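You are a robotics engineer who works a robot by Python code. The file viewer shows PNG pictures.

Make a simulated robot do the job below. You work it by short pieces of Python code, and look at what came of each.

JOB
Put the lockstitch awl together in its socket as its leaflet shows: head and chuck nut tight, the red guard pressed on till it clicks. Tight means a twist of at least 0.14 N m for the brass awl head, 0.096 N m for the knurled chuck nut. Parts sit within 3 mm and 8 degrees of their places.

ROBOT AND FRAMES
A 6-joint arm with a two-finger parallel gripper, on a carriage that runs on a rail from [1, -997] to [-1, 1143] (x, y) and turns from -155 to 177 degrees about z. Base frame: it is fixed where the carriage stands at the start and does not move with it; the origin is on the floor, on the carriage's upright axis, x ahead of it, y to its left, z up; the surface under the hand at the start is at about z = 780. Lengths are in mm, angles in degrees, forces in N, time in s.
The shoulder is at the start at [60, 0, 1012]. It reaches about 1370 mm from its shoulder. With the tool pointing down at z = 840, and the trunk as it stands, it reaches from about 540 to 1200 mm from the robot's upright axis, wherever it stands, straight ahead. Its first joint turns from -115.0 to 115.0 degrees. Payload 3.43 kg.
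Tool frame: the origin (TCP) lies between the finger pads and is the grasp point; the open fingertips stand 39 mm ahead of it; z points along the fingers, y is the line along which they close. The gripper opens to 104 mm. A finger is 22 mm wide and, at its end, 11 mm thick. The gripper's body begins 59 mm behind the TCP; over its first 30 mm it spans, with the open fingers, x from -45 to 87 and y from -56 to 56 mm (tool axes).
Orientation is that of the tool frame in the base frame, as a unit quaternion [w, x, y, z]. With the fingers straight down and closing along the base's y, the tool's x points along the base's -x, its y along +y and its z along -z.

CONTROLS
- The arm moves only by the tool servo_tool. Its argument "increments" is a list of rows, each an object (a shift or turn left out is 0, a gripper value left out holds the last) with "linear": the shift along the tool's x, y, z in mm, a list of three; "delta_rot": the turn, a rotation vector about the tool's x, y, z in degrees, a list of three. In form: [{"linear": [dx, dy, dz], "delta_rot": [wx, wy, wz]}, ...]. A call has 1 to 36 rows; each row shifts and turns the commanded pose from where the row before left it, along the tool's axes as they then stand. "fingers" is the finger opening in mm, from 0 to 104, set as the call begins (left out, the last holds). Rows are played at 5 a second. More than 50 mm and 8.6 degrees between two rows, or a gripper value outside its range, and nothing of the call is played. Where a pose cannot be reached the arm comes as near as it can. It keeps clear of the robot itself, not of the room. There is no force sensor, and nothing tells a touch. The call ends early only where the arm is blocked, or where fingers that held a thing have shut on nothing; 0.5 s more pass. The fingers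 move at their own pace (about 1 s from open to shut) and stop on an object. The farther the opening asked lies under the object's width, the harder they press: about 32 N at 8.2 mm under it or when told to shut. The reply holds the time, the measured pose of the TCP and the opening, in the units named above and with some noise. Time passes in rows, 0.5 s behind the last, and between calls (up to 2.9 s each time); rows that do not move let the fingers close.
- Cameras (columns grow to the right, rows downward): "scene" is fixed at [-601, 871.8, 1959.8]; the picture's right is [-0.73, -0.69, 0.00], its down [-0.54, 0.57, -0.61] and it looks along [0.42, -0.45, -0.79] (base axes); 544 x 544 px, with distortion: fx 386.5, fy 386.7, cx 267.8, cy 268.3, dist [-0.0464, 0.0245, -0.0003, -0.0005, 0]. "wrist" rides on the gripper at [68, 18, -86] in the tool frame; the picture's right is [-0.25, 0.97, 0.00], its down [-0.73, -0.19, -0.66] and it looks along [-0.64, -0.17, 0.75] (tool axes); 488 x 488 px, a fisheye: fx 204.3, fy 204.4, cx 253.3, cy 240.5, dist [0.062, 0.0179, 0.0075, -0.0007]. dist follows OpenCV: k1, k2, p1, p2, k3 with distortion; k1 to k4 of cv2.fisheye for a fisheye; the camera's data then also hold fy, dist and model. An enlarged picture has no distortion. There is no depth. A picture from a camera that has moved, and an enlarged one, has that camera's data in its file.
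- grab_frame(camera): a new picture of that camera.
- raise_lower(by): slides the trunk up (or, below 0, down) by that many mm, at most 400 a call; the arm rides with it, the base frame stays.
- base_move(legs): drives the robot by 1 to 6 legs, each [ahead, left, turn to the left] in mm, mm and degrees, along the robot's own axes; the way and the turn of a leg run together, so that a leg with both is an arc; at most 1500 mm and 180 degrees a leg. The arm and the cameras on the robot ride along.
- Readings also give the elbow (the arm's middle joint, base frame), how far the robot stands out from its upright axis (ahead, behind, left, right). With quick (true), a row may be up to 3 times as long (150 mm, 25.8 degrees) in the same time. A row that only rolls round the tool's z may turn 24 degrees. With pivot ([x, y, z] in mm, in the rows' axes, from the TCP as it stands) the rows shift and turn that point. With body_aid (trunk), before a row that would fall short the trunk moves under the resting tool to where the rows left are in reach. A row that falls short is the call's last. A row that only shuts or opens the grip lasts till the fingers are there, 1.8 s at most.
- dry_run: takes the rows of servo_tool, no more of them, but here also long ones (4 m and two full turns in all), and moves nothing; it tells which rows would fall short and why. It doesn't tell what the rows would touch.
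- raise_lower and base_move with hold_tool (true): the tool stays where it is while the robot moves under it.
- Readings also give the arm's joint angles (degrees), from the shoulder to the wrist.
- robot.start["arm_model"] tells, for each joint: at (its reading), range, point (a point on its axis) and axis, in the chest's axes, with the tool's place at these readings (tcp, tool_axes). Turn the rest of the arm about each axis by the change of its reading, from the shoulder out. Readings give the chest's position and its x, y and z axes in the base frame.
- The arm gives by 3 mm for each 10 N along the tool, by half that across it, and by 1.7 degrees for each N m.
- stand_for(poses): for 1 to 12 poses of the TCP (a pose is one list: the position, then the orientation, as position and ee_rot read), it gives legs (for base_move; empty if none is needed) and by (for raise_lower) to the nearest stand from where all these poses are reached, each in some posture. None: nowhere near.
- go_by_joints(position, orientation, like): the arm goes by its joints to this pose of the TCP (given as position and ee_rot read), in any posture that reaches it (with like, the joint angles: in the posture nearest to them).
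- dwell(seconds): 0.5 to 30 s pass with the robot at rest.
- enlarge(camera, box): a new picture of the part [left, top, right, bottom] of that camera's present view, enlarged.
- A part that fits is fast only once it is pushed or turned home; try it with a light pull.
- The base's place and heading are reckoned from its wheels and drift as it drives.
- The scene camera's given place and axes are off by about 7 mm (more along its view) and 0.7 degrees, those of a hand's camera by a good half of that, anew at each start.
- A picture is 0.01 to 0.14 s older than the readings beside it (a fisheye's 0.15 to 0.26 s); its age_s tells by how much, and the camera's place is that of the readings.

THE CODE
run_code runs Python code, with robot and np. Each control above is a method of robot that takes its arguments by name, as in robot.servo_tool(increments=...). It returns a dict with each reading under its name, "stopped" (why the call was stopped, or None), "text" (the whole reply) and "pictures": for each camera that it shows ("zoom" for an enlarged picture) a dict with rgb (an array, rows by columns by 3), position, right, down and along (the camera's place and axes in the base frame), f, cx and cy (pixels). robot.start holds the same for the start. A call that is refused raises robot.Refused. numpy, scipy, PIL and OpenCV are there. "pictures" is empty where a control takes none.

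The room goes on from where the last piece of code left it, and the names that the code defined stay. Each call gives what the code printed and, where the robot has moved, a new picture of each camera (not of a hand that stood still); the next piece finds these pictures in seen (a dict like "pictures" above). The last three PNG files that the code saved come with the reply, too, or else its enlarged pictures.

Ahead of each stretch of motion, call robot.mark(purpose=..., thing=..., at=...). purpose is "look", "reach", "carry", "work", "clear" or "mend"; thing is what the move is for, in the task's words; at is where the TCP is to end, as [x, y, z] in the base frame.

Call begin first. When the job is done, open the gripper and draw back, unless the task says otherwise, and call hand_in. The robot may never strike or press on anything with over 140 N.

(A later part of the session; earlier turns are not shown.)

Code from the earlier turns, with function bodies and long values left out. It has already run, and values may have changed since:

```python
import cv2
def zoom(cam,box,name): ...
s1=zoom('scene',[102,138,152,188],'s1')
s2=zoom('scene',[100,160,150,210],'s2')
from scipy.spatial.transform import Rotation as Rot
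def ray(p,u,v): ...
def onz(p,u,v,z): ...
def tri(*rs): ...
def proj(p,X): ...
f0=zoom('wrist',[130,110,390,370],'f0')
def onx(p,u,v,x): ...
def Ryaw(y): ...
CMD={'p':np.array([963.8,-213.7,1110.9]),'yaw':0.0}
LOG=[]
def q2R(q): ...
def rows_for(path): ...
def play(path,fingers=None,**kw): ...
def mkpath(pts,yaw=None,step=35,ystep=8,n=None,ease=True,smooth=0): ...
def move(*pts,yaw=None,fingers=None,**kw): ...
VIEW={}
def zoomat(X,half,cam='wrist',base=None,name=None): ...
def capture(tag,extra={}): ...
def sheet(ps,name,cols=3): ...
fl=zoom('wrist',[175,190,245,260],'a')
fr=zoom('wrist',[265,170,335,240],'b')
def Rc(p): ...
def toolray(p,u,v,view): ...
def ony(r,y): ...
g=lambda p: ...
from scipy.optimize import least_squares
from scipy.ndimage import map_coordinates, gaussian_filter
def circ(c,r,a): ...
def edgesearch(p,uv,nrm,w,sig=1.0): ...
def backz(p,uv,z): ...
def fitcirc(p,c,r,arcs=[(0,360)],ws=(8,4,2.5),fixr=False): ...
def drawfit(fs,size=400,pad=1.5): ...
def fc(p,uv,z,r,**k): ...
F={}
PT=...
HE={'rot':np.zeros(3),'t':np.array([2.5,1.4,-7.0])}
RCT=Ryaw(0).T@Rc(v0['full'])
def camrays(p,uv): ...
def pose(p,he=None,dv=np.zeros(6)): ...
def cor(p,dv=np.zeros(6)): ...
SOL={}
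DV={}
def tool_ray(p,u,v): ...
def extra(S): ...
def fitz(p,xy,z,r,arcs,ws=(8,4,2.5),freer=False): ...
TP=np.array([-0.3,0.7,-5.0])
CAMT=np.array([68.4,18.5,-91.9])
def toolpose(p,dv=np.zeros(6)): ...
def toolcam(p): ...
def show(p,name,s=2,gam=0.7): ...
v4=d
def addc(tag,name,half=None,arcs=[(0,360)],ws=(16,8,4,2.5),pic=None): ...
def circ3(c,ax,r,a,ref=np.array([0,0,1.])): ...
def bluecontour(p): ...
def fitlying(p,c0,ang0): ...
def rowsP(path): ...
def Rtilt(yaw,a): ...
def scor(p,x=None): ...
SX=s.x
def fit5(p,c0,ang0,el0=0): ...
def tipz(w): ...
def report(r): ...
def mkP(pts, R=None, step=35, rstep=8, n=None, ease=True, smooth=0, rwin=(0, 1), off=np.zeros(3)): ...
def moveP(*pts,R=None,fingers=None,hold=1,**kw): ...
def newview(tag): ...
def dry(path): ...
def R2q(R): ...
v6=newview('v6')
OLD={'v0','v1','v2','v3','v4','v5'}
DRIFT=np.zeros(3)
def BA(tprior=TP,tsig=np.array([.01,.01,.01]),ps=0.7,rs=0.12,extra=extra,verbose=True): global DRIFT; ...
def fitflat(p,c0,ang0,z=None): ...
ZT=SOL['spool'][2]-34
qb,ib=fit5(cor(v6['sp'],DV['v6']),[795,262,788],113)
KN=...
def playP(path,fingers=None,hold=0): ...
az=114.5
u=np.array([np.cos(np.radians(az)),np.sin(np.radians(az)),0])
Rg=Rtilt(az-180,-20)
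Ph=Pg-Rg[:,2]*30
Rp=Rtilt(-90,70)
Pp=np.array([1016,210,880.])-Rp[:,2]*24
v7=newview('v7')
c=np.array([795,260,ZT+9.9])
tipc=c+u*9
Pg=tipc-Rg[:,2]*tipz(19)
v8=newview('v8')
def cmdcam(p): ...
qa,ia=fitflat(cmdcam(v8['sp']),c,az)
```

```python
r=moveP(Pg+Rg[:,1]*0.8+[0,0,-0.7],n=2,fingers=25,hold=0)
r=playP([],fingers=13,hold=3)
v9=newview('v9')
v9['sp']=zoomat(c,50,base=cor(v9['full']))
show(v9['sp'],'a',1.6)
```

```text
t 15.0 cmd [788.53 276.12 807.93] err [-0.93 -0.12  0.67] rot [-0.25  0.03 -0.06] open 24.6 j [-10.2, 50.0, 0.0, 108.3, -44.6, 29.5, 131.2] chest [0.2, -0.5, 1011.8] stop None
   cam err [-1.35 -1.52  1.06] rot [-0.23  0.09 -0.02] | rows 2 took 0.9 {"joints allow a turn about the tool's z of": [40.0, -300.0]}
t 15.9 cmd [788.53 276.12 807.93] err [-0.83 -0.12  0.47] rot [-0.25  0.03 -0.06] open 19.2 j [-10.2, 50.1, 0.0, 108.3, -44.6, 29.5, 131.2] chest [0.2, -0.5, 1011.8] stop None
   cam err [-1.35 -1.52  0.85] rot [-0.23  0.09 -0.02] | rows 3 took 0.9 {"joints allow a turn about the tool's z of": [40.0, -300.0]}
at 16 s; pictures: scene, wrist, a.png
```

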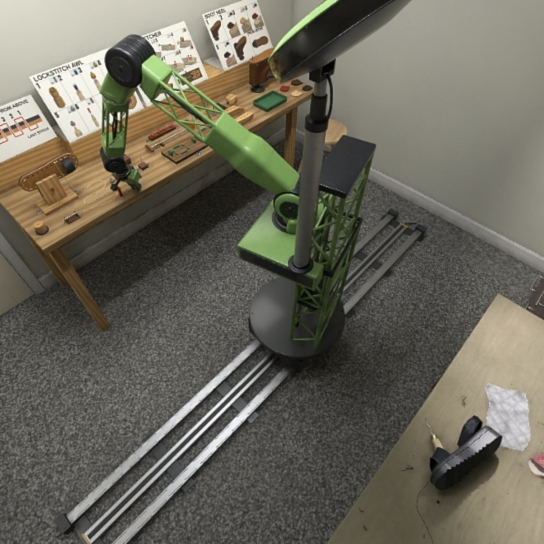

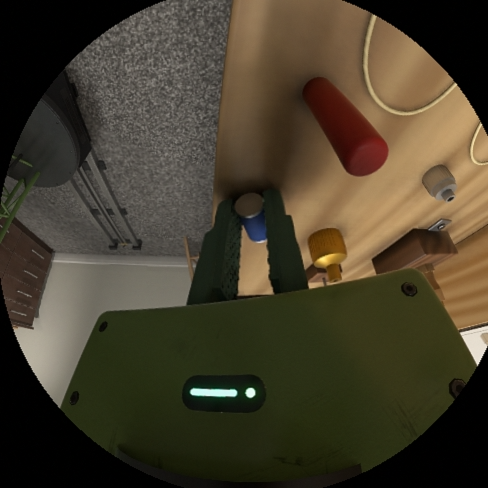

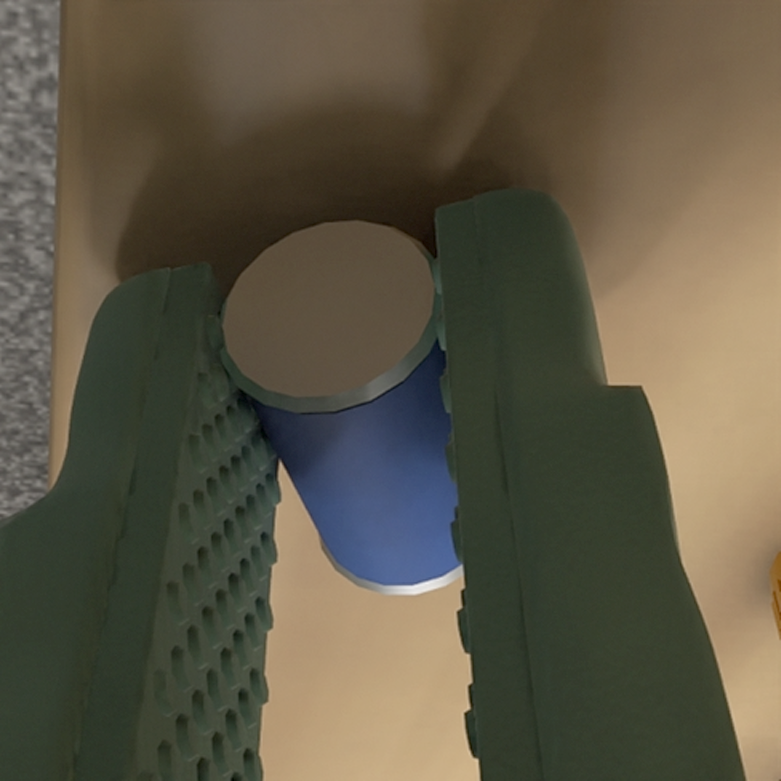

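```python
b=cor(v9['full'])
v9['guard']=zoom('wrist',[295,70,400,185],'b'); v9['nut']=zoomat(SOL['nuthole'][:3]-[0,0,10],30,base=b); v9['head']=zoomat(SOL['headhole'][:3]-[0,0,20],40,base=b)
sheet([v9['guard'],v9['nut'],v9['head']],'b',3)
ut=Rg.T@u; ct=Rg.T@(np.array([795.7,260.4,ZT+8.6])-CMD['p']); print(ut,ct)
bot=ct-17*ut
H=SOL['bore'][:3].copy()
Pa=H+[0,0,25]-Rp@bot; print(Pa)
robot.mark(purpose='carry',thing='blue thread spool',at=[float(v) for v in Pa-[0,0,38]])
path=mkP((CMD['p']+[0,0,75],[880,240,945],Pa+[-25,0,18],Pa),Rp,smooth=3,rwin=(0.12,0.97),step=28)
print(len(path))
r=playP(path,hold=2)
v10=newview('v10')
v10['z']=zoomat(H+[0,0,25],55,base=cor(v10['full'])); show(v10['z'],'a',2)
sc=zoom('scene',[100,122,150,172],'c')
```

```text
[ 0.94  0.   -0.34] [-9.31  0.   24.92]
[1016.68  190.23  928.05]
16
t 19.6 cmd [1016.68  190.23  928.05] err [-1.38 -1.13  2.35] rot [-0.1   0.05 -0.07] open 19.2 j [16.6, 59.9, 0.0, 78.9, 75.2, 76.2, 42.8] chest [0.1, -0.5, 1011.8] stop None
   cam err [-0.65 -1.46  1.21] rot [-0.09  0.1   0.1 ] | rows 18 took 3.7 {"joints allow a turn about the tool's z of": [130.0, -210.0]}
at 20 s; pictures: scene, wrist, b.png, a.png, c.png
```

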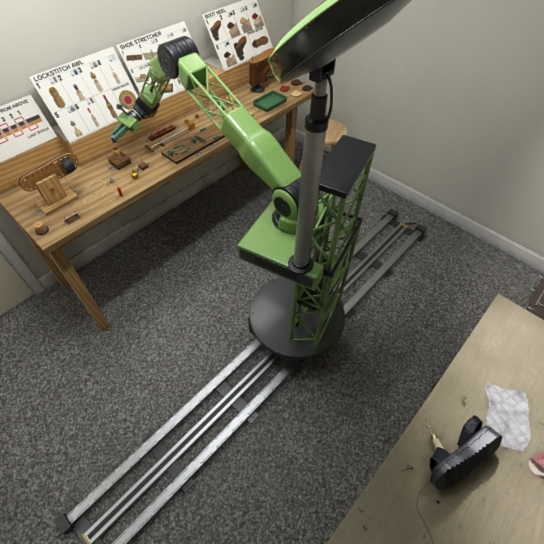

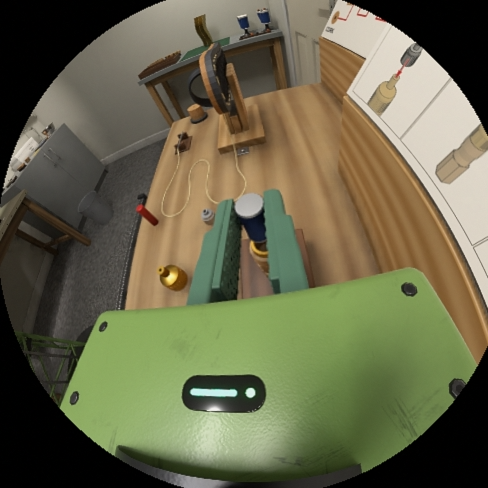

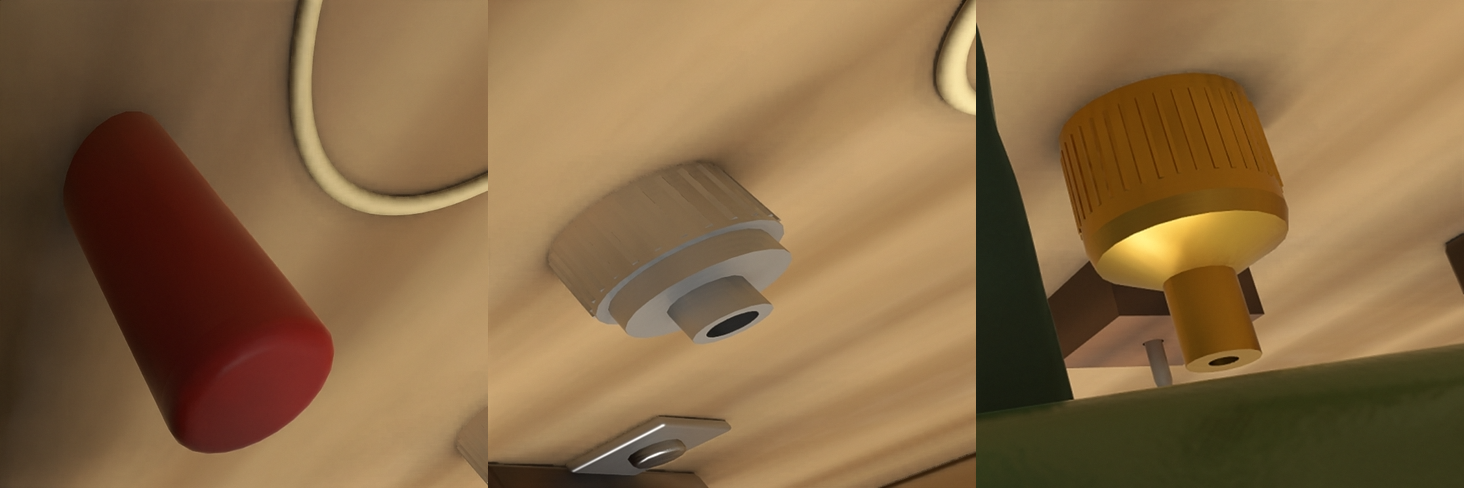

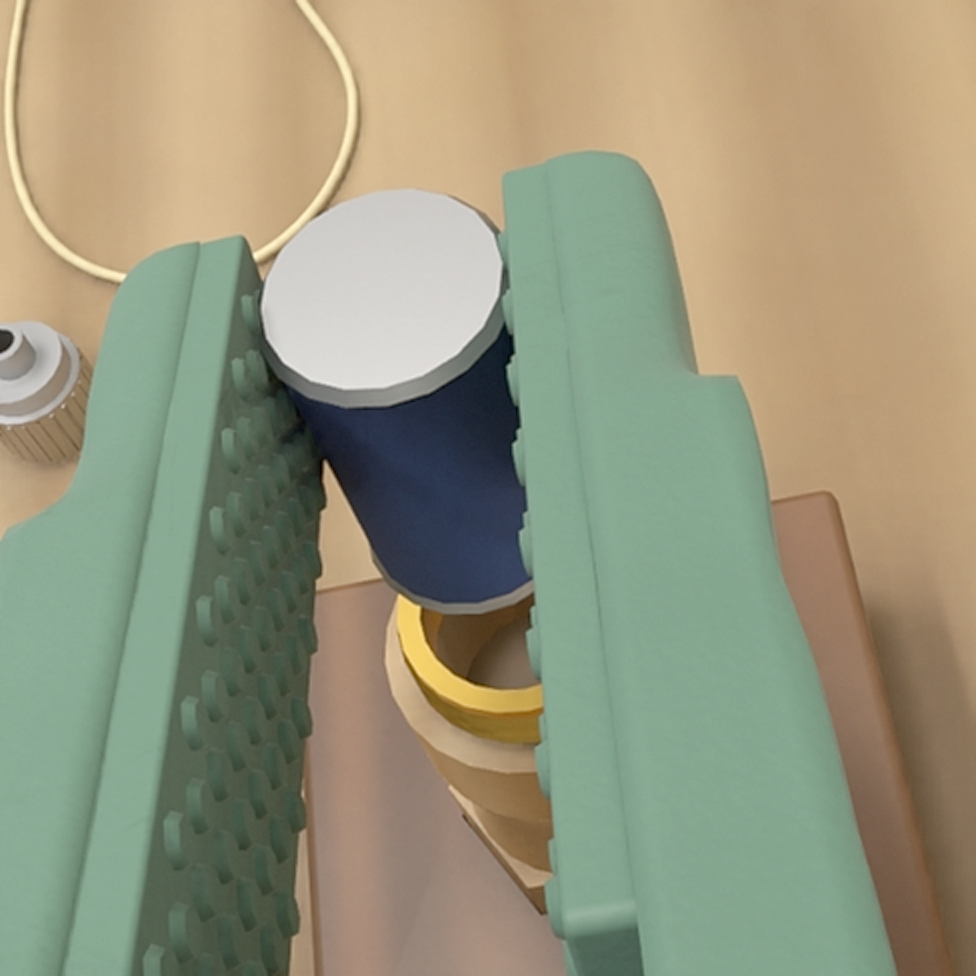

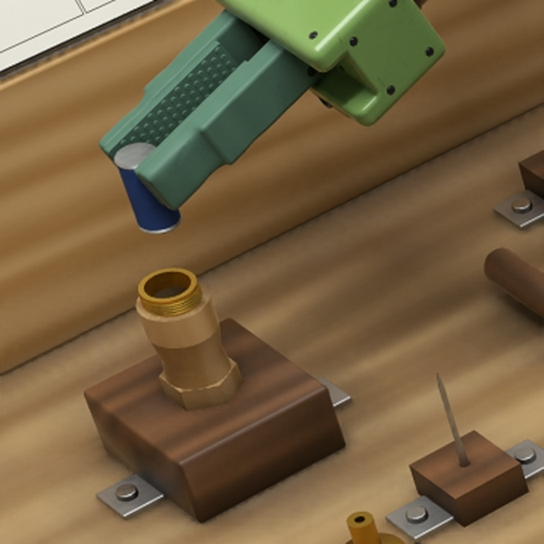

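```python
fs=[addc('v10','nuthole'),addc('v10','headhole',ws=(12,6,4,2.5)),addc('v10','headtop',ws=(12,6,4,2.5))]
zz=zoomat(H+[0,0,10],36,base=cor(v10['full'])); v10['rimz']=zz
fs+= [addc('v10','rim',pic=zz,arcs=[(165,280)],ws=(12,4,2.5,2)),addc('v10','bore',pic=zz,arcs=[(175,285)],ws=(12,6,4,2.5))]
g=zoomat(SOL['gtop'],30,base=cor(v10['full'])); v10['guard']=g
sheet([drawfit(f,400) for f in fs]+[cv2.resize(g['rgb'],(400,400))],'a',3)
```

```text
v10 nuthole [ 0.8  -1.77  0.  ] 2.818 2.717 0.129
v10 headhole [-0.3  -0.21  0.  ] 2.3 2.309 0.054
v10 headtop [0.88 0.78 0.  ] 5.913 5.788 0.144
v10 rim [ 0.37 -1.59  0.  ] 12.471 12.8 0.049
v10 bore [-2.52 -0.37  0.  ] 9.312 10.276 0.076
at 20 s; pictures: a.png
```

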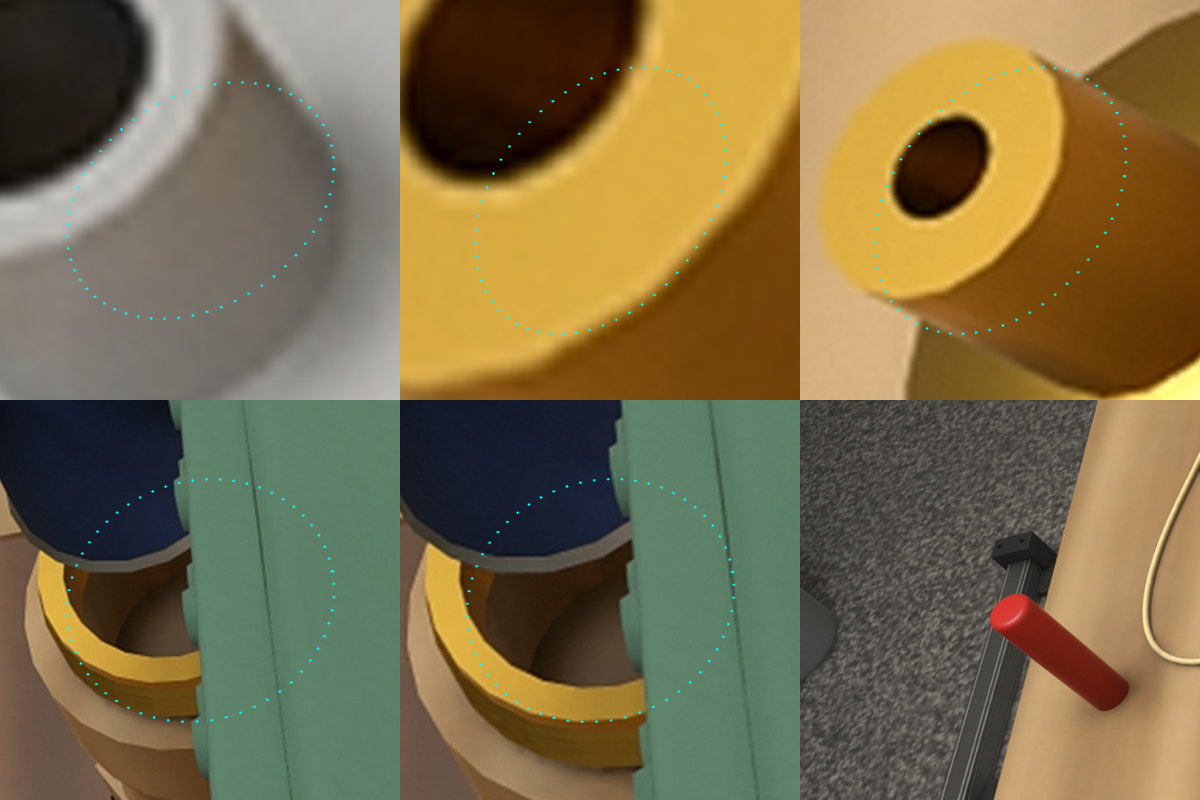

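```python
def coarse(p,circles,rng=6,st=0.2):
    im=gaussian_filter(p['rgb'].astype(float),(1.5,1.5,0)); gy,gx=np.gradient(im,axis=(0,1))
    g=np.arange(-rng,rng+.01,st); O=np.stack(np.meshgrid(g,g,[0.],indexing='ij'),-1).reshape(-1,3); sc=np.zeros(len(O)); W=im.shape[0]
    for c,r,arcs in circles:
        a=np.radians(np.concatenate([np.arange(s,e,6.) for s,e in arcs]))
        uv0=proj(p,circ(c,r,a)); t=proj(p,circ(c,r,a+.01))-uv0; n=np.stack([t[:,1],-t[:,0]],1); n/=np.linalg.norm(n,axis=1)[:,None]
        uv=np.clip(np.round(proj(p,circ(c,r,a)[None]+O[:,None,:])).astype(int),0,W-1)
        d=gx[uv[...,1],uv[...,0]]*n[None,:,0,None]+gy[uv[...,1],uv[...,0]]*n[None,:,1,None]
        sc+=np.sqrt(np.minimum(np.linalg.norm(d,axis=-1),15)).mean(1)
    return O[sc.argmax()]
ALL=[(0,360)]
def addg(tag,names,arcs=None,pic=None,rng=6,half=None):
    b=cor(VIEW[tag]['full']); S=SOL[names[0]]; arcs=arcs or [ALL]*len(names)
    dist=np.linalg.norm(S[:3]-b['position'])
    raw=pic if pic is not None else zoomat(S[:3],half or max(32,204*(max(SOL[n][3] for n in names)+7)/dist),base=b); p=cor(raw)
    o=coarse(p,[(SOL[n][:3],SOL[n][3],a) for n,a in zip(names,arcs)],rng); out=[]
    for n,a in zip(names,arcs):
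        f=fitcirc(p,SOL[n][:3]+o,SOL[n][3],arcs=a,ws=(4,2.5,2),fixr=(a!=ALL)); F[tag,n]=f; out.append(f)
        print(tag,n,f['c']-SOL[n][:3],round(f['r'],3),round(SOL[n][3],3),round(f['res'],3))
    return out
fs=addg('v10',['nuthole'])+addg('v10',['headhole','headtop'])+addg('v10',['rim','bore'],[[(170,280)],[(175,280)]],pic=zz)
PT['v10','gtop']=(g,(211*1.22,212*1.22))
fs+=[fc(cor(v9['nut']),(245,324),802.6,2.72,ws=(5,3,2)),fc(cor(v9['head']),(247,361),823.1,2.31,ws=(4,3,2))]
F['v9','nuthole'],F['v9','headhole']=fs[-2:]
sheet([drawfit(f,300) for f in fs],'a',4)
BA()
BA(tsig=np.array([2.,2.,2.]))
```

```text
v10 nuthole [-3.12  2.17  0.  ] 2.675 2.717 0.023
v10 headhole [-2.42  2.84  0.  ] 2.279 2.309 0.018
v10 headtop [-2.4   2.83  0.  ] 5.761 5.788 0.028
v10 rim [-1.75  3.09  0.  ] 12.8 12.8 0.021
v10 bore [-1.8   3.05  0.  ] 10.276 10.276 0.018
cost 141.2 HE [ 0.38  0.18 -0.2  -0.3   0.7  -5.    0.07 -1.45  0.08] sd [0.08 0.1  0.1  0.01 0.01 0.01 0.75 1.49 0.09]
v0 [ 0.21  0.68 -0.6   0.03  0.04 -0.1 ]
v1 [ 0.64  0.61 -0.05  0.02 -0.02 -0.04]
v10 [ 0.24 -1.17  0.86  0.06 -0.02  0.05]
v2 [ 0.16 -0.83 -0.37  0.06  0.11  0.12]
v4 [-1.   -0.54  1.51  0.05  0.07 -0.1 ]
v6 [-0.64  0.43 -0.57 -0.2  -0.11 -0.05]
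v9 [ 0.4   0.83 -0.77 -0.04  0.02  0.12]
bore [1015.21  213.08  868.71   10.25] sd [0.55 0.49 0.42]
headhole [870.4  225.   824.08   2.28] sd [0.52 0.45 0.43]
headtop [870.39 225.   824.08   5.75] sd [0.52 0.45 0.43]
nuthole [921.96 320.79 803.93   2.69] sd [0.54 0.52 0.5 ]
rim [1015.21  213.08  868.71   12.75] sd [0.55 0.49 0.42]
scrA [905.68 182.96 786.02   4.54] sd [0.58 0.48 0.51]
spool [824.39 202.45 814.13   8.91] sd [0.52 0.47 0.44]
gtop [806.77 346.   827.41] sd [0.51 0.53 0.57]
nb00 [887.74 135.18 796.33] sd [0.65 0.54 0.51]
nb01 [887.81 170.98 796.33] sd [0.6 0.5 0.5]
nb10 [923.39 135.42 796.33] sd [0.67 0.52 0.51]
nb11 [923.51 171.06 796.33] sd [0.63 0.5  0.5 ]
ntip [905.72 153.1  844.62] sd [0.63 0.49 0.49]
scrB [1015.01  161.16  785.33] sd [0.82 0.59 0.73]
cost 134.7 HE [ 0.38  0.23 -0.18  2.02  0.9  -6.49  1.3  -1.02  0.06] sd [0.08 0.11 0.1  0.78 1.17 0.86 1.09 1.58 0.1 ]
v0 [ 0.39 -0.06 -0.12 -0.01  0.03 -0.14]
v1 [ 0.63  0.54 -0.07  0.04 -0.05 -0.06]
v10 [-0.29 -0.22  0.16  0.08 -0.08  0.02]
v2 [ 0.09 -0.38 -0.5   0.07  0.11  0.15]
v4 [-1.04 -0.15  1.26  0.07  0.09 -0.06]
v6 [ 0.06  0.13 -0.28 -0.21 -0.09 -0.05]
v9 [ 0.16  0.15 -0.44 -0.07  0.03  0.06]
bore [1015.08  214.01  869.69   10.29] sd [1.2  0.76 0.79]
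headhole [869.76 226.01 824.91   2.29] sd [1.19 0.69 0.8 ]
headtop [869.75 226.01 824.91   5.77] sd [1.19 0.69 0.8 ]
nuthole [921.61 322.29 804.63   2.7 ] sd [1.22 0.79 0.86]
rim [1015.08  214.01  869.69   12.8 ] sd [1.2  0.76 0.79]
scrA [905.16 183.87 786.72   4.55] sd [1.19 0.7  0.81]
spool [823.58 203.37 814.93   8.94] sd [1.19 0.7  0.81]
gtop [805.88 347.62 828.09] sd [1.26 0.81 0.95]
nb00 [887.13 135.9  797.07] sd [1.22 0.74 0.81]
nb01 [887.23 171.82 797.06] sd [1.2  0.71 0.81]
nb10 [922.91 136.16 797.06] sd [1.22 0.73 0.81]
nb11 [923.06 171.92 797.07] sd [1.21 0.72 0.81]
ntip [905.17 153.86 845.51] sd [1.21 0.71 0.82]
scrB [1014.91  162.02  785.98] sd [1.3  0.8  0.95]
at 20 s; pictures: a.png
```

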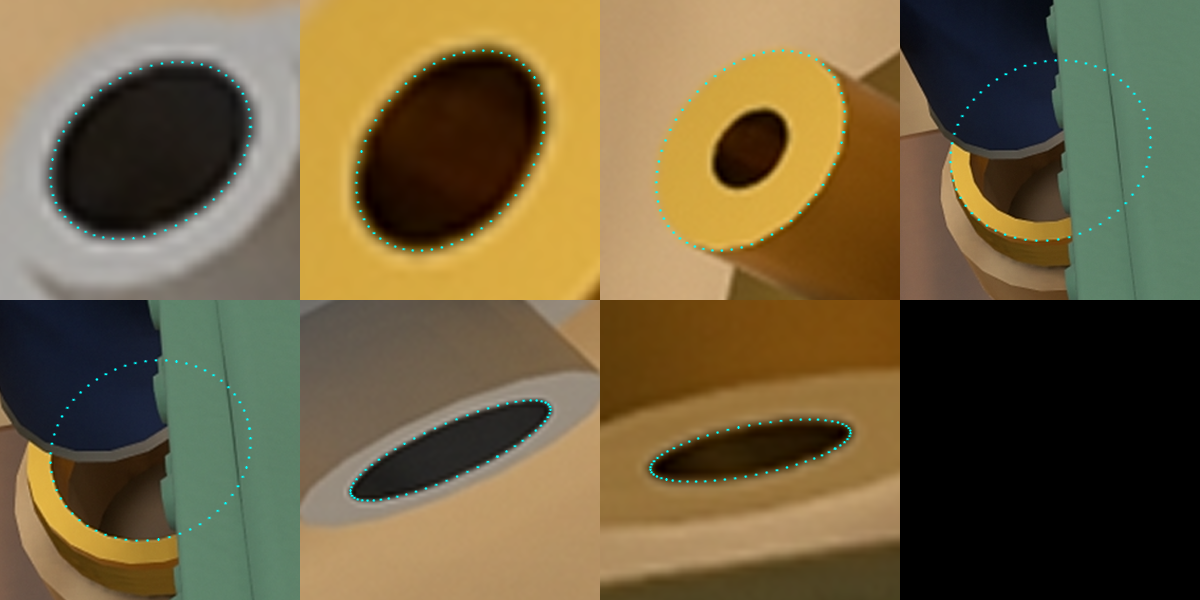

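```python
H=SOL['bore'][:3].copy(); ZT=SOL['spool'][2]-34
def sized(f,r):
    o=f['p']['position']; return o+(f['c']-o)*r/f['r']
zt=zoom('wrist',[222,185,286,249],'b'); v10['top']=zt
p=cor(zt,DV['v10'])
c0=backz(cor(v10['z'],DV['v10']),(191,145),930)[0]
o=coarse(p,[(c0,8.94,ALL)],3); f=fitcirc(p,c0+o,8.94,ws=(5,3,2)); top=sized(f,SOL['spool'][3]); print('top',top,f['r'],f['res'])
cb=top-[0,0,32]; o=coarse(p,[(cb,9.1,[(200,300)])],2); fb=fitcirc(p,cb+o,9.1,arcs=[(200,300)],ws=(3,2),fixr=True); print('blue bottom',fb['c'],fb['res'])
cb=top-[0,0,33.3]; fb2=fitcirc(p,np.r_[fb['c'][:2],cb[2]],9.55,arcs=[(200,300)],ws=(3,2),fixr=True); print('flange',fb2['c'])
print('H',H)
sheet([drawfit([f,fb,fb2],800,1.2)],'a',1)
SP=[(s1,(146,116),'bore'),(s1,(417,203),'ntip'),(s1,(338,347),'headhole'),(s1,(97,434),'nuthole'),(s1,(394,341),'scrA'),(s2,(202,299),'gtop'),(s1,(449,389),'spool'),(s1,(387,294),'nb11'),(s1,(452,258),'nb10')]
def calscene():
    global SX
    s=least_squares(lambda x:np.concatenate([proj(scor(p,x),SOL[k][:3])-uv for p,uv,k in SP]+[x[:3]/10,x[3:]/0.8]),np.zeros(6)); SX=s.x; print(SX,s.fun)
calscene()
ps=scor(sc); fr_=fitcirc(ps,H+coarse(ps,[(H,10.29,ALL),(H,12.8,ALL)],3),10.29,ws=(2,2)); print('scene bore',fr_['c']-H,fr_['r'])
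cb=fb2['c']; fs_=fitcirc(ps,cb+coarse(ps,[(cb+[0,0,1.3],9.1,[(90,230)])],3)+[0,0,1.3],9.1,arcs=[(90,230)],ws=(2,1.5),fixr=True); print('scene spool bottom',fs_['c']-cb)
sheet([drawfit([fr_,fs_],700,1.3)],'b',1)
```

```text
top [1016.17  206.29  932.8 ] 9.20577530117953 0.027431539185087672
blue bottom [1016.13  206.19  900.8 ] 0.016211020372066898
flange [1016.08  206.31  899.5 ]
H [1015.08  214.01  869.69]
[-8.09 12.02 -2.95 -0.58 -0.19 -0.33] [ 0.13 -1.42 -1.11  0.06  0.74  0.2   1.14 -0.37 -0.02  0.01 -0.84  1.63
  0.01 -1.59 -0.01 -0.04 -0.03  1.56 -0.81  1.2  -0.3  -0.73 -0.24 -0.41]
scene bore [ 2.51 -0.47  0.  ] 10.257539846893753
scene spool bottom [0.84 0.79 1.3 ]
at 20 s; pictures: a.png, b.png
```

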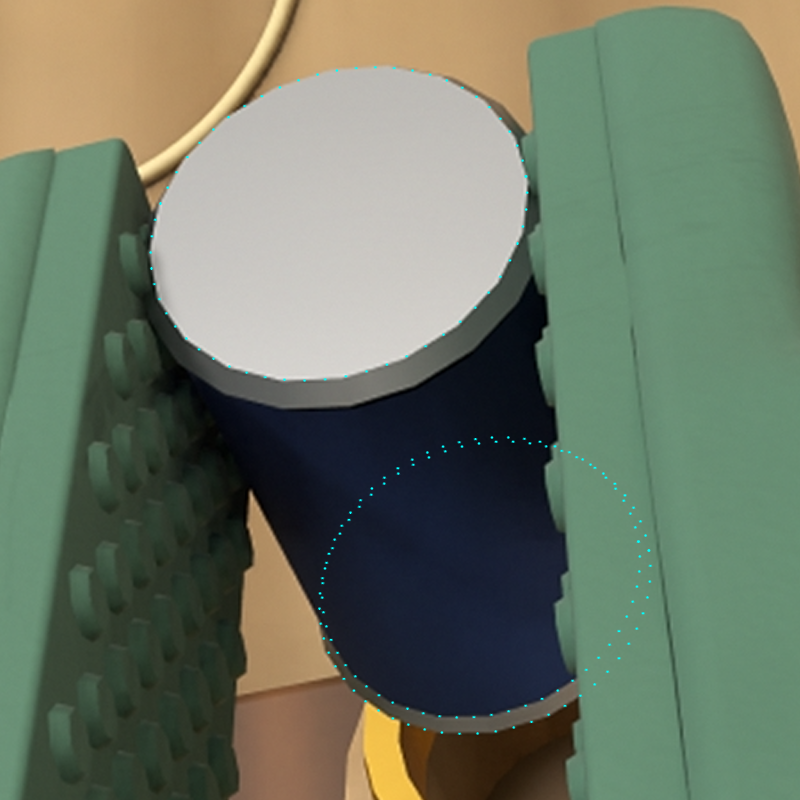

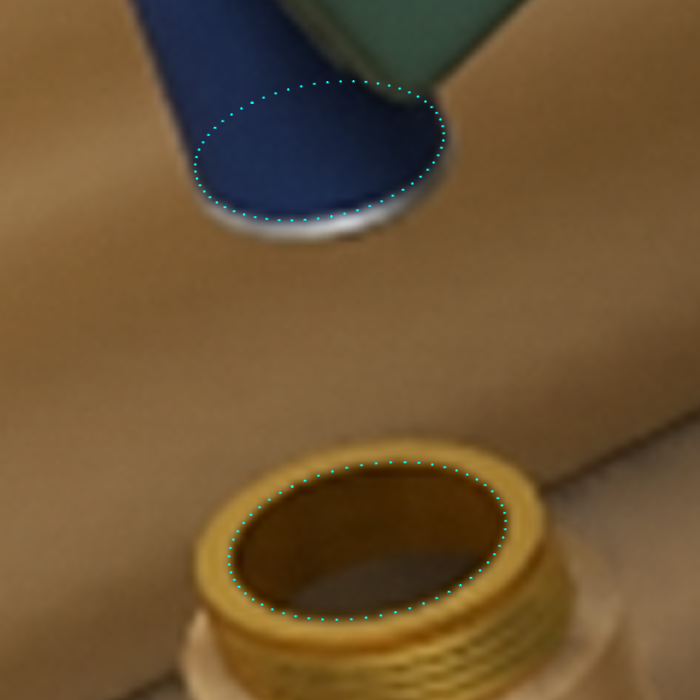

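```python
def fingerdirs():
    out=[]
    for n1,f1,n2 in [(tool_ray(f0,80+310/8-.5,170+135/8-.5),tool_ray(f0,80+460/8-.5,170+398/8-.5),tool_ray(f0,320+(776-640)/8-.5,115+150/8-.5)),(tool_ray(fl,265.75,79.75),tool_ray(fl,338.25,243.25),tool_ray(fr,143.25,106.75)),(tool_ray(v4['fing'],147/2-.25,453/2-.25),tool_ray(v4['fing'],239/2-.25,686/2-.25),tool_ray(v4['fing'],607/2-.25,344/2-.25))]:
        out.append([n1[0]-f1[0],n2[1]-n1[1],(n1[0]+f1[0])/2+(n2[0]-n1[0])/2,(n1[1]+n2[1])/2+(f1[1]-n1[1])/2])
    return np.array(out)
print(np.array2string(fingerdirs(),precision=4))
NOM=np.array([VIEW[t]['log']['R'].T@(VIEW[t]['full']['position']-VIEW[t]['log']['pos']) for t in VIEW if VIEW[t]['log']]); print(NOM,NOM.mean(0))
NOM=np.array([68.3,18,-86.4]); CAMT=NOM+HE['t']
T,Rt=toolpose(v10['full'],DV['v10']); print('tool err',T-CMD['p'],'spool top in tool',Rt.T@(top-T))
top_cam=Rc(p).T@(top-p['position'])
dxy=H[:2]-fb2['c'][:2]
r=moveP(CMD['p']+np.r_[dxy,-15],CMD['p']+np.r_[dxy,-26],smooth=2,step=10,hold=2)
v11=newview('v11')
fs=addg('v11',['nuthole'])+addg('v11',['headhole','headtop'])
v11['top']=zoom('wrist',[222,185,296,259],'b')
fs+=addg('v11',['rim'],[[(185,290)]],pic=v11['top'],rng=2.5)
sheet([drawfit(f,400) for f in fs],'a',4)
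sc=zoom('scene',[102,132,132,162],'c')
```

```text
[[ 0.1578  0.8032 -0.5251 -0.1389]
 [ 0.1747  0.422  -0.5704 -0.1501]
 [ 0.178   0.2805 -0.5853 -0.1542]]
[[ 69.6   17.95 -86.37]
 [ 67.9   17.92 -87.54]
 [ 67.47  15.24 -86.3 ]
 [ 66.97  17.97 -86.33]
 [ 68.72  16.53 -86.83]
 [ 68.15  16.07 -86.88]
 [ 65.98  15.98 -87.93]
 [ 66.63  18.22 -87.03]
 [ 67.52  16.71 -86.93]
 [ 67.51  18.79 -86.77]] [ 67.65  17.14 -86.89]
tool err [-1.03 -1.89  1.98] spool top in tool [ 8.75  0.55 15.92]
t 20.9 cmd [1015.68  197.92  902.05] err [-0.98 -0.32 -1.55] rot [-0.15 -0.   -0.  ] open 19.2 j [16.0, 61.5, 0.0, 79.0, 76.0, 75.4, 41.2] chest [0.2, -0.5, 1011.8] stop None
   cam err [-0.3  -1.03 -0.25] rot [-0.1   0.1   0.16] | rows 6 took 1.3 {"joints allow a turn about the tool's z of": [130.0, -210.0]}
v11 nuthole [ 0.82 -1.42  0.  ] 2.678 2.704 0.019
v11 headhole [ 0.91 -1.17  0.  ] 2.277 2.293 0.024
v11 headtop [ 0.93 -1.17  0.  ] 5.758 5.771 0.024
v11 rim [ 0.86 -1.08  0.  ] 12.803 12.803 0.033
at 21 s; pictures: scene, wrist, b.png, a.png, c.png
```

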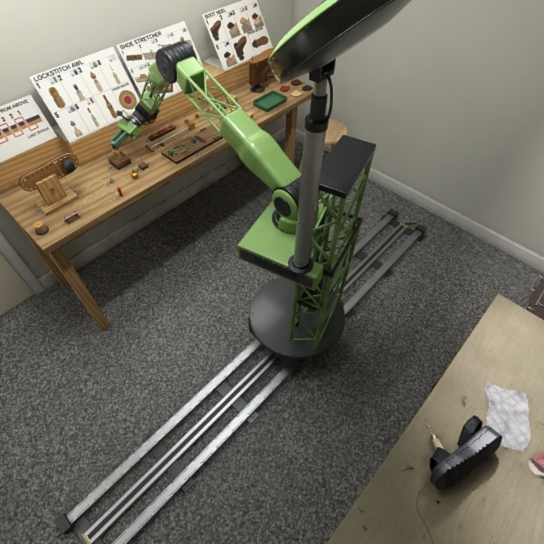

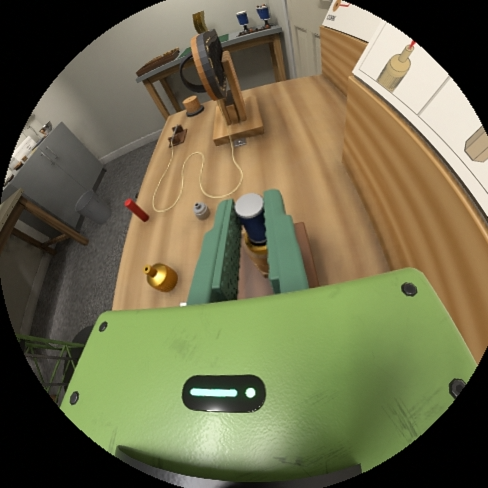

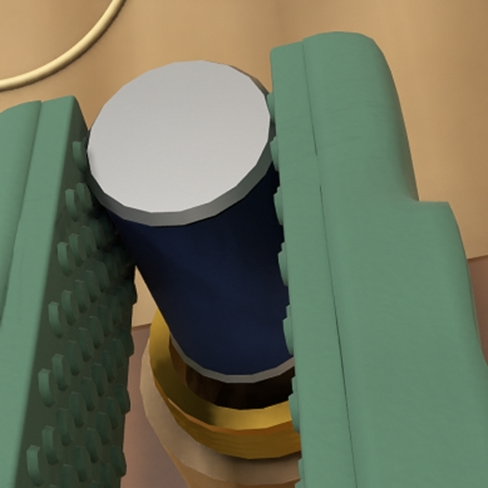

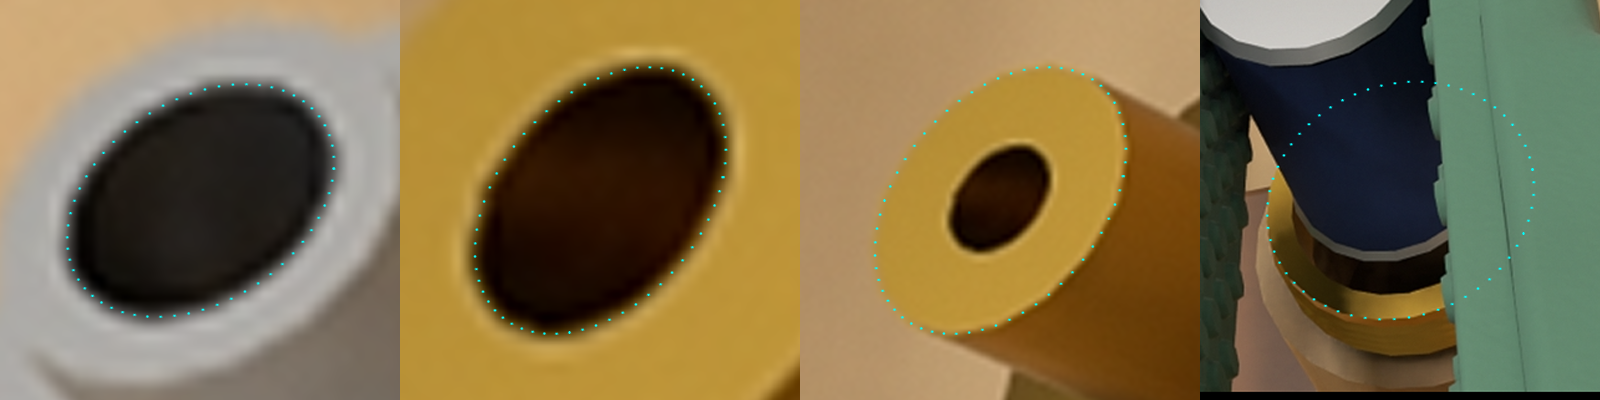

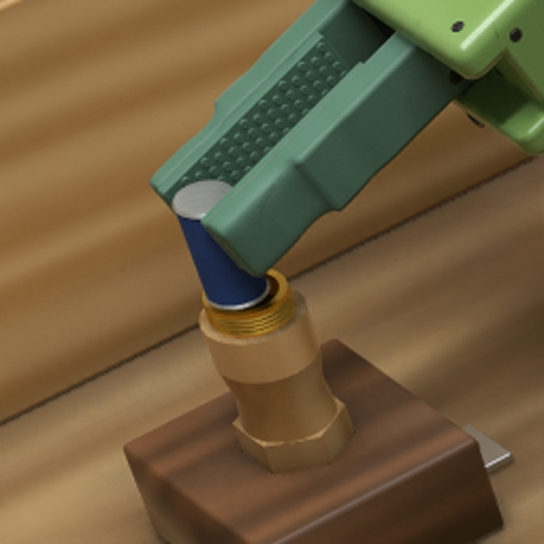

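```python
def locate(tag,ps=0.8,rs=0.1):
    CR={k[1]:camrays(f['p'],f['e'][::2]) for k,f in F.items() if k[0]==tag}; PR={k[1]:camrays(*v)[0] for k,v in PT.items() if k[0]==tag}; S=SOL
    def res(dv):
        o,R=pose(VIEW[tag]['full'],None,dv); out=[dv[:3]/ps,dv[3:]/rs]
        for c,d in CR.items():
            D=d@R.T; X=o+D*((S[c][2]-o[2])/D[:,2])[:,None]; e=(np.hypot(X[:,0]-S[c][0],X[:,1]-S[c][1])-S[c][3])/(np.linalg.norm(S[c][:3]-o)*0.0006); out.append(e/(1+(e/1.5)**2)**.25)
        for q,d in PR.items():
            D=R@d; D/=np.linalg.norm(D); w=S[q]-o; out.append(np.cross(D,w/np.linalg.norm(w))/0.0009)
        return np.concatenate(out)
    s=least_squares(res,np.zeros(6)); DV[tag]=s.x; T,Rt=toolpose(VIEW[tag]['full'],s.x)
    print(tag,'dv',s.x,'tool-cmd',T-VIEW[tag]['cmd'],Rot.from_matrix(Rt@VIEW[tag]['R'].T).as_rotvec(degrees=True)); return s.x
locate('v11')
p=cor(v11['top'],DV['v11']); top=p['position']+Rc(p)@top_cam
f=fitcirc(p,top,8.94,ws=(3,2)); print(top,sized(f,8.94),top-H-[0,0,34])
ps=scor(sc); o=coarse(ps,[(top,8.94,[(-100,120)])],4); print('scene top',o)
ps1=scor(s1); fr_=fitcirc(ps1,H+coarse(ps1,[(H,10.29,ALL),(H,12.8,ALL)],3),10.29,ws=(2,2)); print('scene bore',fr_['c']-H,fr_['r'])
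```

```text
v11 dv [-0.94  0.71  0.32  0.06 -0.06 -0.05] tool-cmd [-1.09 -0.19  0.11] [-0.04  0.04  0.11]
[1015.1   215.68  904.93] [1015.12  215.65  904.98] [0.02 1.67 1.24]
scene top [0.8 1.4 0. ]
scene bore [ 2.25 -0.42  0.  ] 10.29422592350049
at 21 s; pictures: none, as the robot has not moved
```

```python
SP2=[];fs=[]
for k,ks in [('bore',['bore','rim']),('headhole',['headhole','headtop']),('nuthole',['nuthole']),('spool',['spool']),('scrA',['scrA'])]:
    o=coarse(ps1,[(SOL[n][:3],SOL[n][3],ALL) for n in ks],3); f=fitcirc(ps1,SOL[k][:3]+o,SOL[k][3],ws=(2,1.5)); fs.append(f)
    SP2.append((s1,tuple(proj(ps1,f['c'])),k)); print(k,f['c']-SOL[k][:3],f['r'])
SP=SP2+[q for q in SP if q[2] in('ntip','nb11','nb10')]
calscene()
ps=scor(sc); o=coarse(ps,[(top,8.94,[(-90,150)])],4); ft=fitcirc(ps,top+o,8.94,arcs=[(-90,150)],ws=(3,2),fixr=True); print('scene top',ft['c']-top)
fb=fitcirc(ps,top+o-[0,0,32],9.1,arcs=[(80,230)],ws=(4,3,2),fixr=True); print('scene bottom',fb['c']-top)
def rayto(p,X): d=X-p['position']; return p['position'],d/np.linalg.norm(d)
print(tri(rayto(ps,ft['c']),rayto(p,top)),tri(rayto(ps,fb['c']),rayto(p,top-[0,0,32])),H)
print(tri(ray(scor(s1),*SP[0][1]),rayto(p,H)))
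sheet([drawfit(f,300) for f in fs]+[drawfit([ft,fb],300)],'a',3)
```

```text
bore [ 2.25 -0.42  0.  ] 10.295086279590404
headhole [0.48 0.59 0.  ] 2.1446811302666084
nuthole [0.74 0.34 0.  ] 2.5319491491823265
spool [0.09 0.76 0.  ] 8.981221289158125
scrA [-2.95  1.55  0.  ] 4.79791403059284
[-0.53 -0.62 -6.4  -0.54 -0.09 -0.04] [ 1.13  0.64  0.68  0.53 -1.07  0.74  0.9   0.67 -1.18 -3.92 -0.96 -0.15
 -0.04 -0.03  0.53  1.48 -0.05 -0.06 -0.64 -0.67 -0.11 -0.05]
scene top [-1.04  1.43  0.  ]
scene bottom [ -3.28   1.89 -32.  ]
(array([1015.04,  216.55,  904.15]), [0.18, 0.18]) (array([1014.73,  216.6 ,  871.15]), [0.22, 0.22]) [1015.08  214.01  869.69]
(array([1015.28,  214.14,  869.98]), [0.31, 0.31])
at 21 s; pictures: a.png
```

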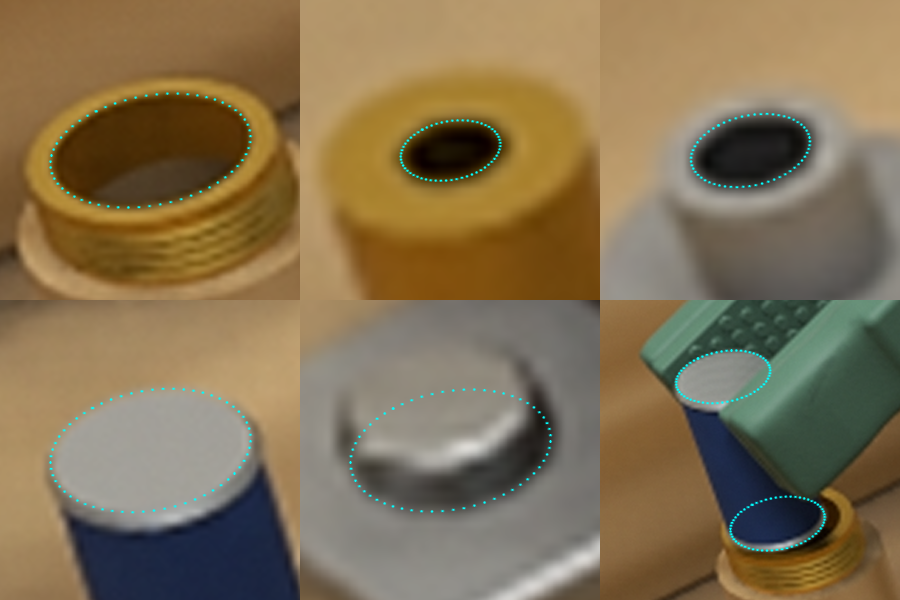

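```python
SP=[q for q in SP if q[2]!='scrA']; calscene()
P0=CMD['p']+[0.1,-2.1,0]
r=playP([(P0+[0,0,0.6],Rp),(P0+[0,0,0.3],Rp),(P0+[0,0,-1.5],Rp),(P0+[0,0,-4],Rp)],hold=1)
v12=newview('v12'); v12['top']=zoom('wrist',[222,185,296,259],'b')
sc=zoom('scene',[102,132,132,162],'c')
```

```text
[-0.74 -1.37 -0.32 -0.43  0.03 -0.05] [ 1.04  0.19  0.58  0.13 -0.67  0.27  0.65  0.24 -1.35 -0.64 -0.34 -0.83
  0.09  0.62 -0.07 -0.14 -0.03 -0.54  0.04 -0.06]
t 22.1 cmd [1015.78  195.82  898.05] err [-1.18  0.08 -1.35] rot [-0.15 -0.   -0.  ] open 19.2 j [16.2, 61.7, 0.0, 79.0, 76.0, 75.4, 41.0] chest [0.3, -0.5, 1011.8] stop None
   cam err [-1.66 -1.51 -0.27] rot [-0.03  0.13  0.17] | rows 5 took 1.2 {"joints allow a turn about the tool's z of": [130.0, -210.0]}
at 22 s; pictures: scene, wrist, b.png, c.png
```

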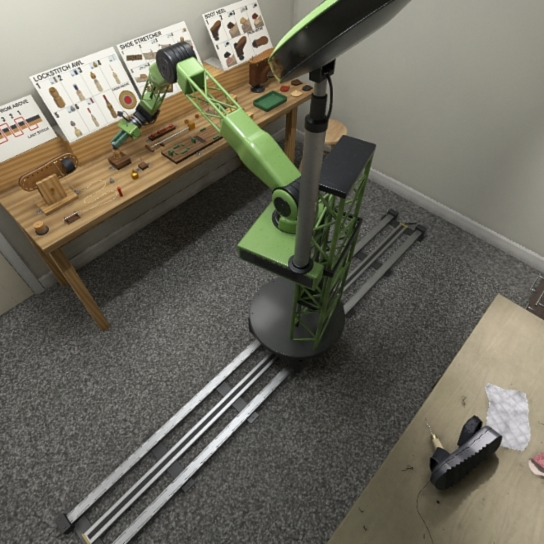

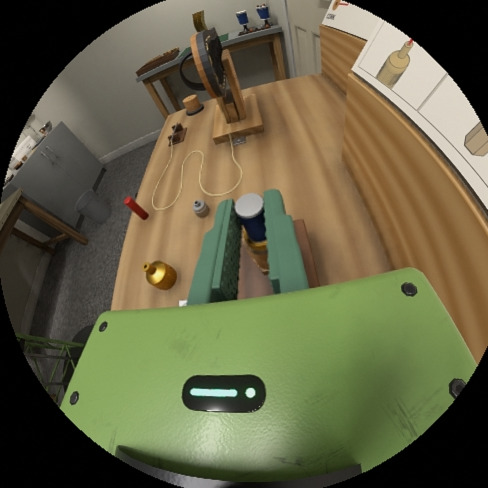

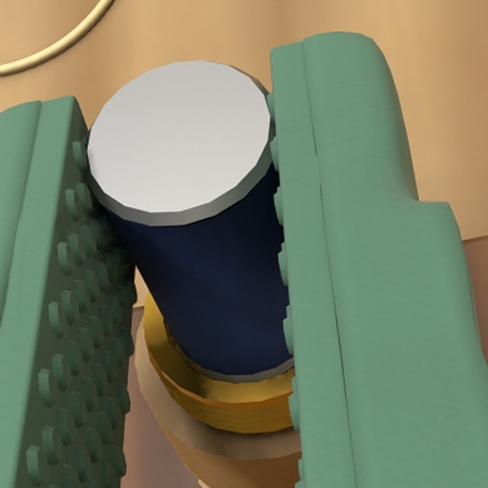

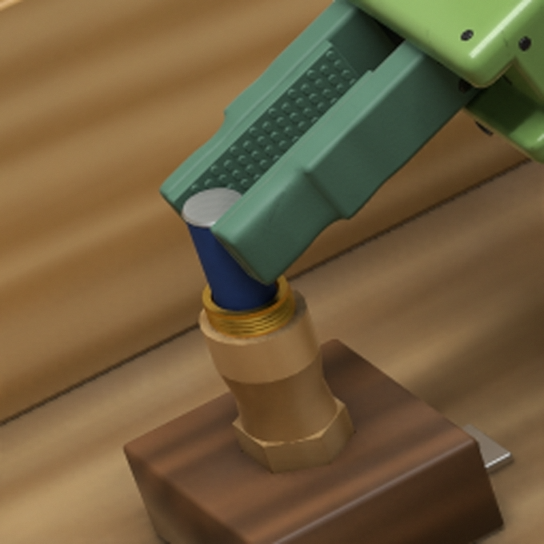

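```python
r=moveP(CMD['p']+[0,0,-7.8],n=3,hold=0)
robot.mark(purpose='clear',thing='blue thread spool',at=[float(v) for v in CMD['p']+[0,-20,50]])
r=playP([],fingers=42,hold=2)
v13=newview('v13'); v13['top']=zoom('wrist',[222,185,296,259],'b')
sc=zoom('scene',[102,132,132,162],'c')
fs=addg('v13',['nuthole'])+addg('v13',['headhole','headtop']); locate('v13')
p=cor(v13['top'],DV['v13']); c0=H+[0,0,18]; f=fitcirc(p,c0+coarse(p,[(c0,8.94,ALL)],5),8.94,ws=(5,3,2)); print(f['c']-H,f['r'],sized(f,9.0)-H)
sheet([drawfit(f,600,2.2)],'a',1)
```

```text
t 22.9 cmd [1015.78  195.82  890.25] err [-1.78  0.28  0.25] rot [-0.1   0.09  0.16] open 19.2 j [16.2, 62.2, 0.0, 78.9, 76.1, 75.3, 40.6] chest [0.3, -0.5, 1011.8] stop None
   cam err [-1.85 -1.05  0.46] rot [-0.19  0.12  0.07] | rows 3 took 0.8 {"joints allow a turn about the tool's z of": [130.0, -210.0]}
t 23.9 cmd [1015.78  195.82  890.25] err [-1.88  0.28  0.55] rot [-0.04  0.11 -0.02] open 42.6 j [16.2, 62.2, 0.0, 78.9, 76.1, 75.3, 40.6] chest [0.2, -0.5, 1011.8] stop None
   cam err [-1.92 -1.05  0.66] rot [-0.2   0.11  0.07] | rows 2 took 1.0 {"joints allow a turn about the tool's z of": [130.0, -210.0]}
v13 nuthole [-0.26 -1.63  0.  ] 2.674 2.704 0.026
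v13 headhole [-0.33 -1.17  0.  ] 2.282 2.293 0.011
v13 headtop [-0.33 -1.15  0.  ] 5.755 5.771 0.024
v13 dv [ 0.59  0.66  0.17  0.13 -0.03  0.02] tool-cmd [-1.3  -0.16  0.98] [-0.06  0.08  0.09]
[ 0.63 -5.21 18.  ] 9.187336844263946 [ 0.99 -6.77 20.07]
at 24 s; pictures: scene, wrist, b.png, c.png, a.png
```

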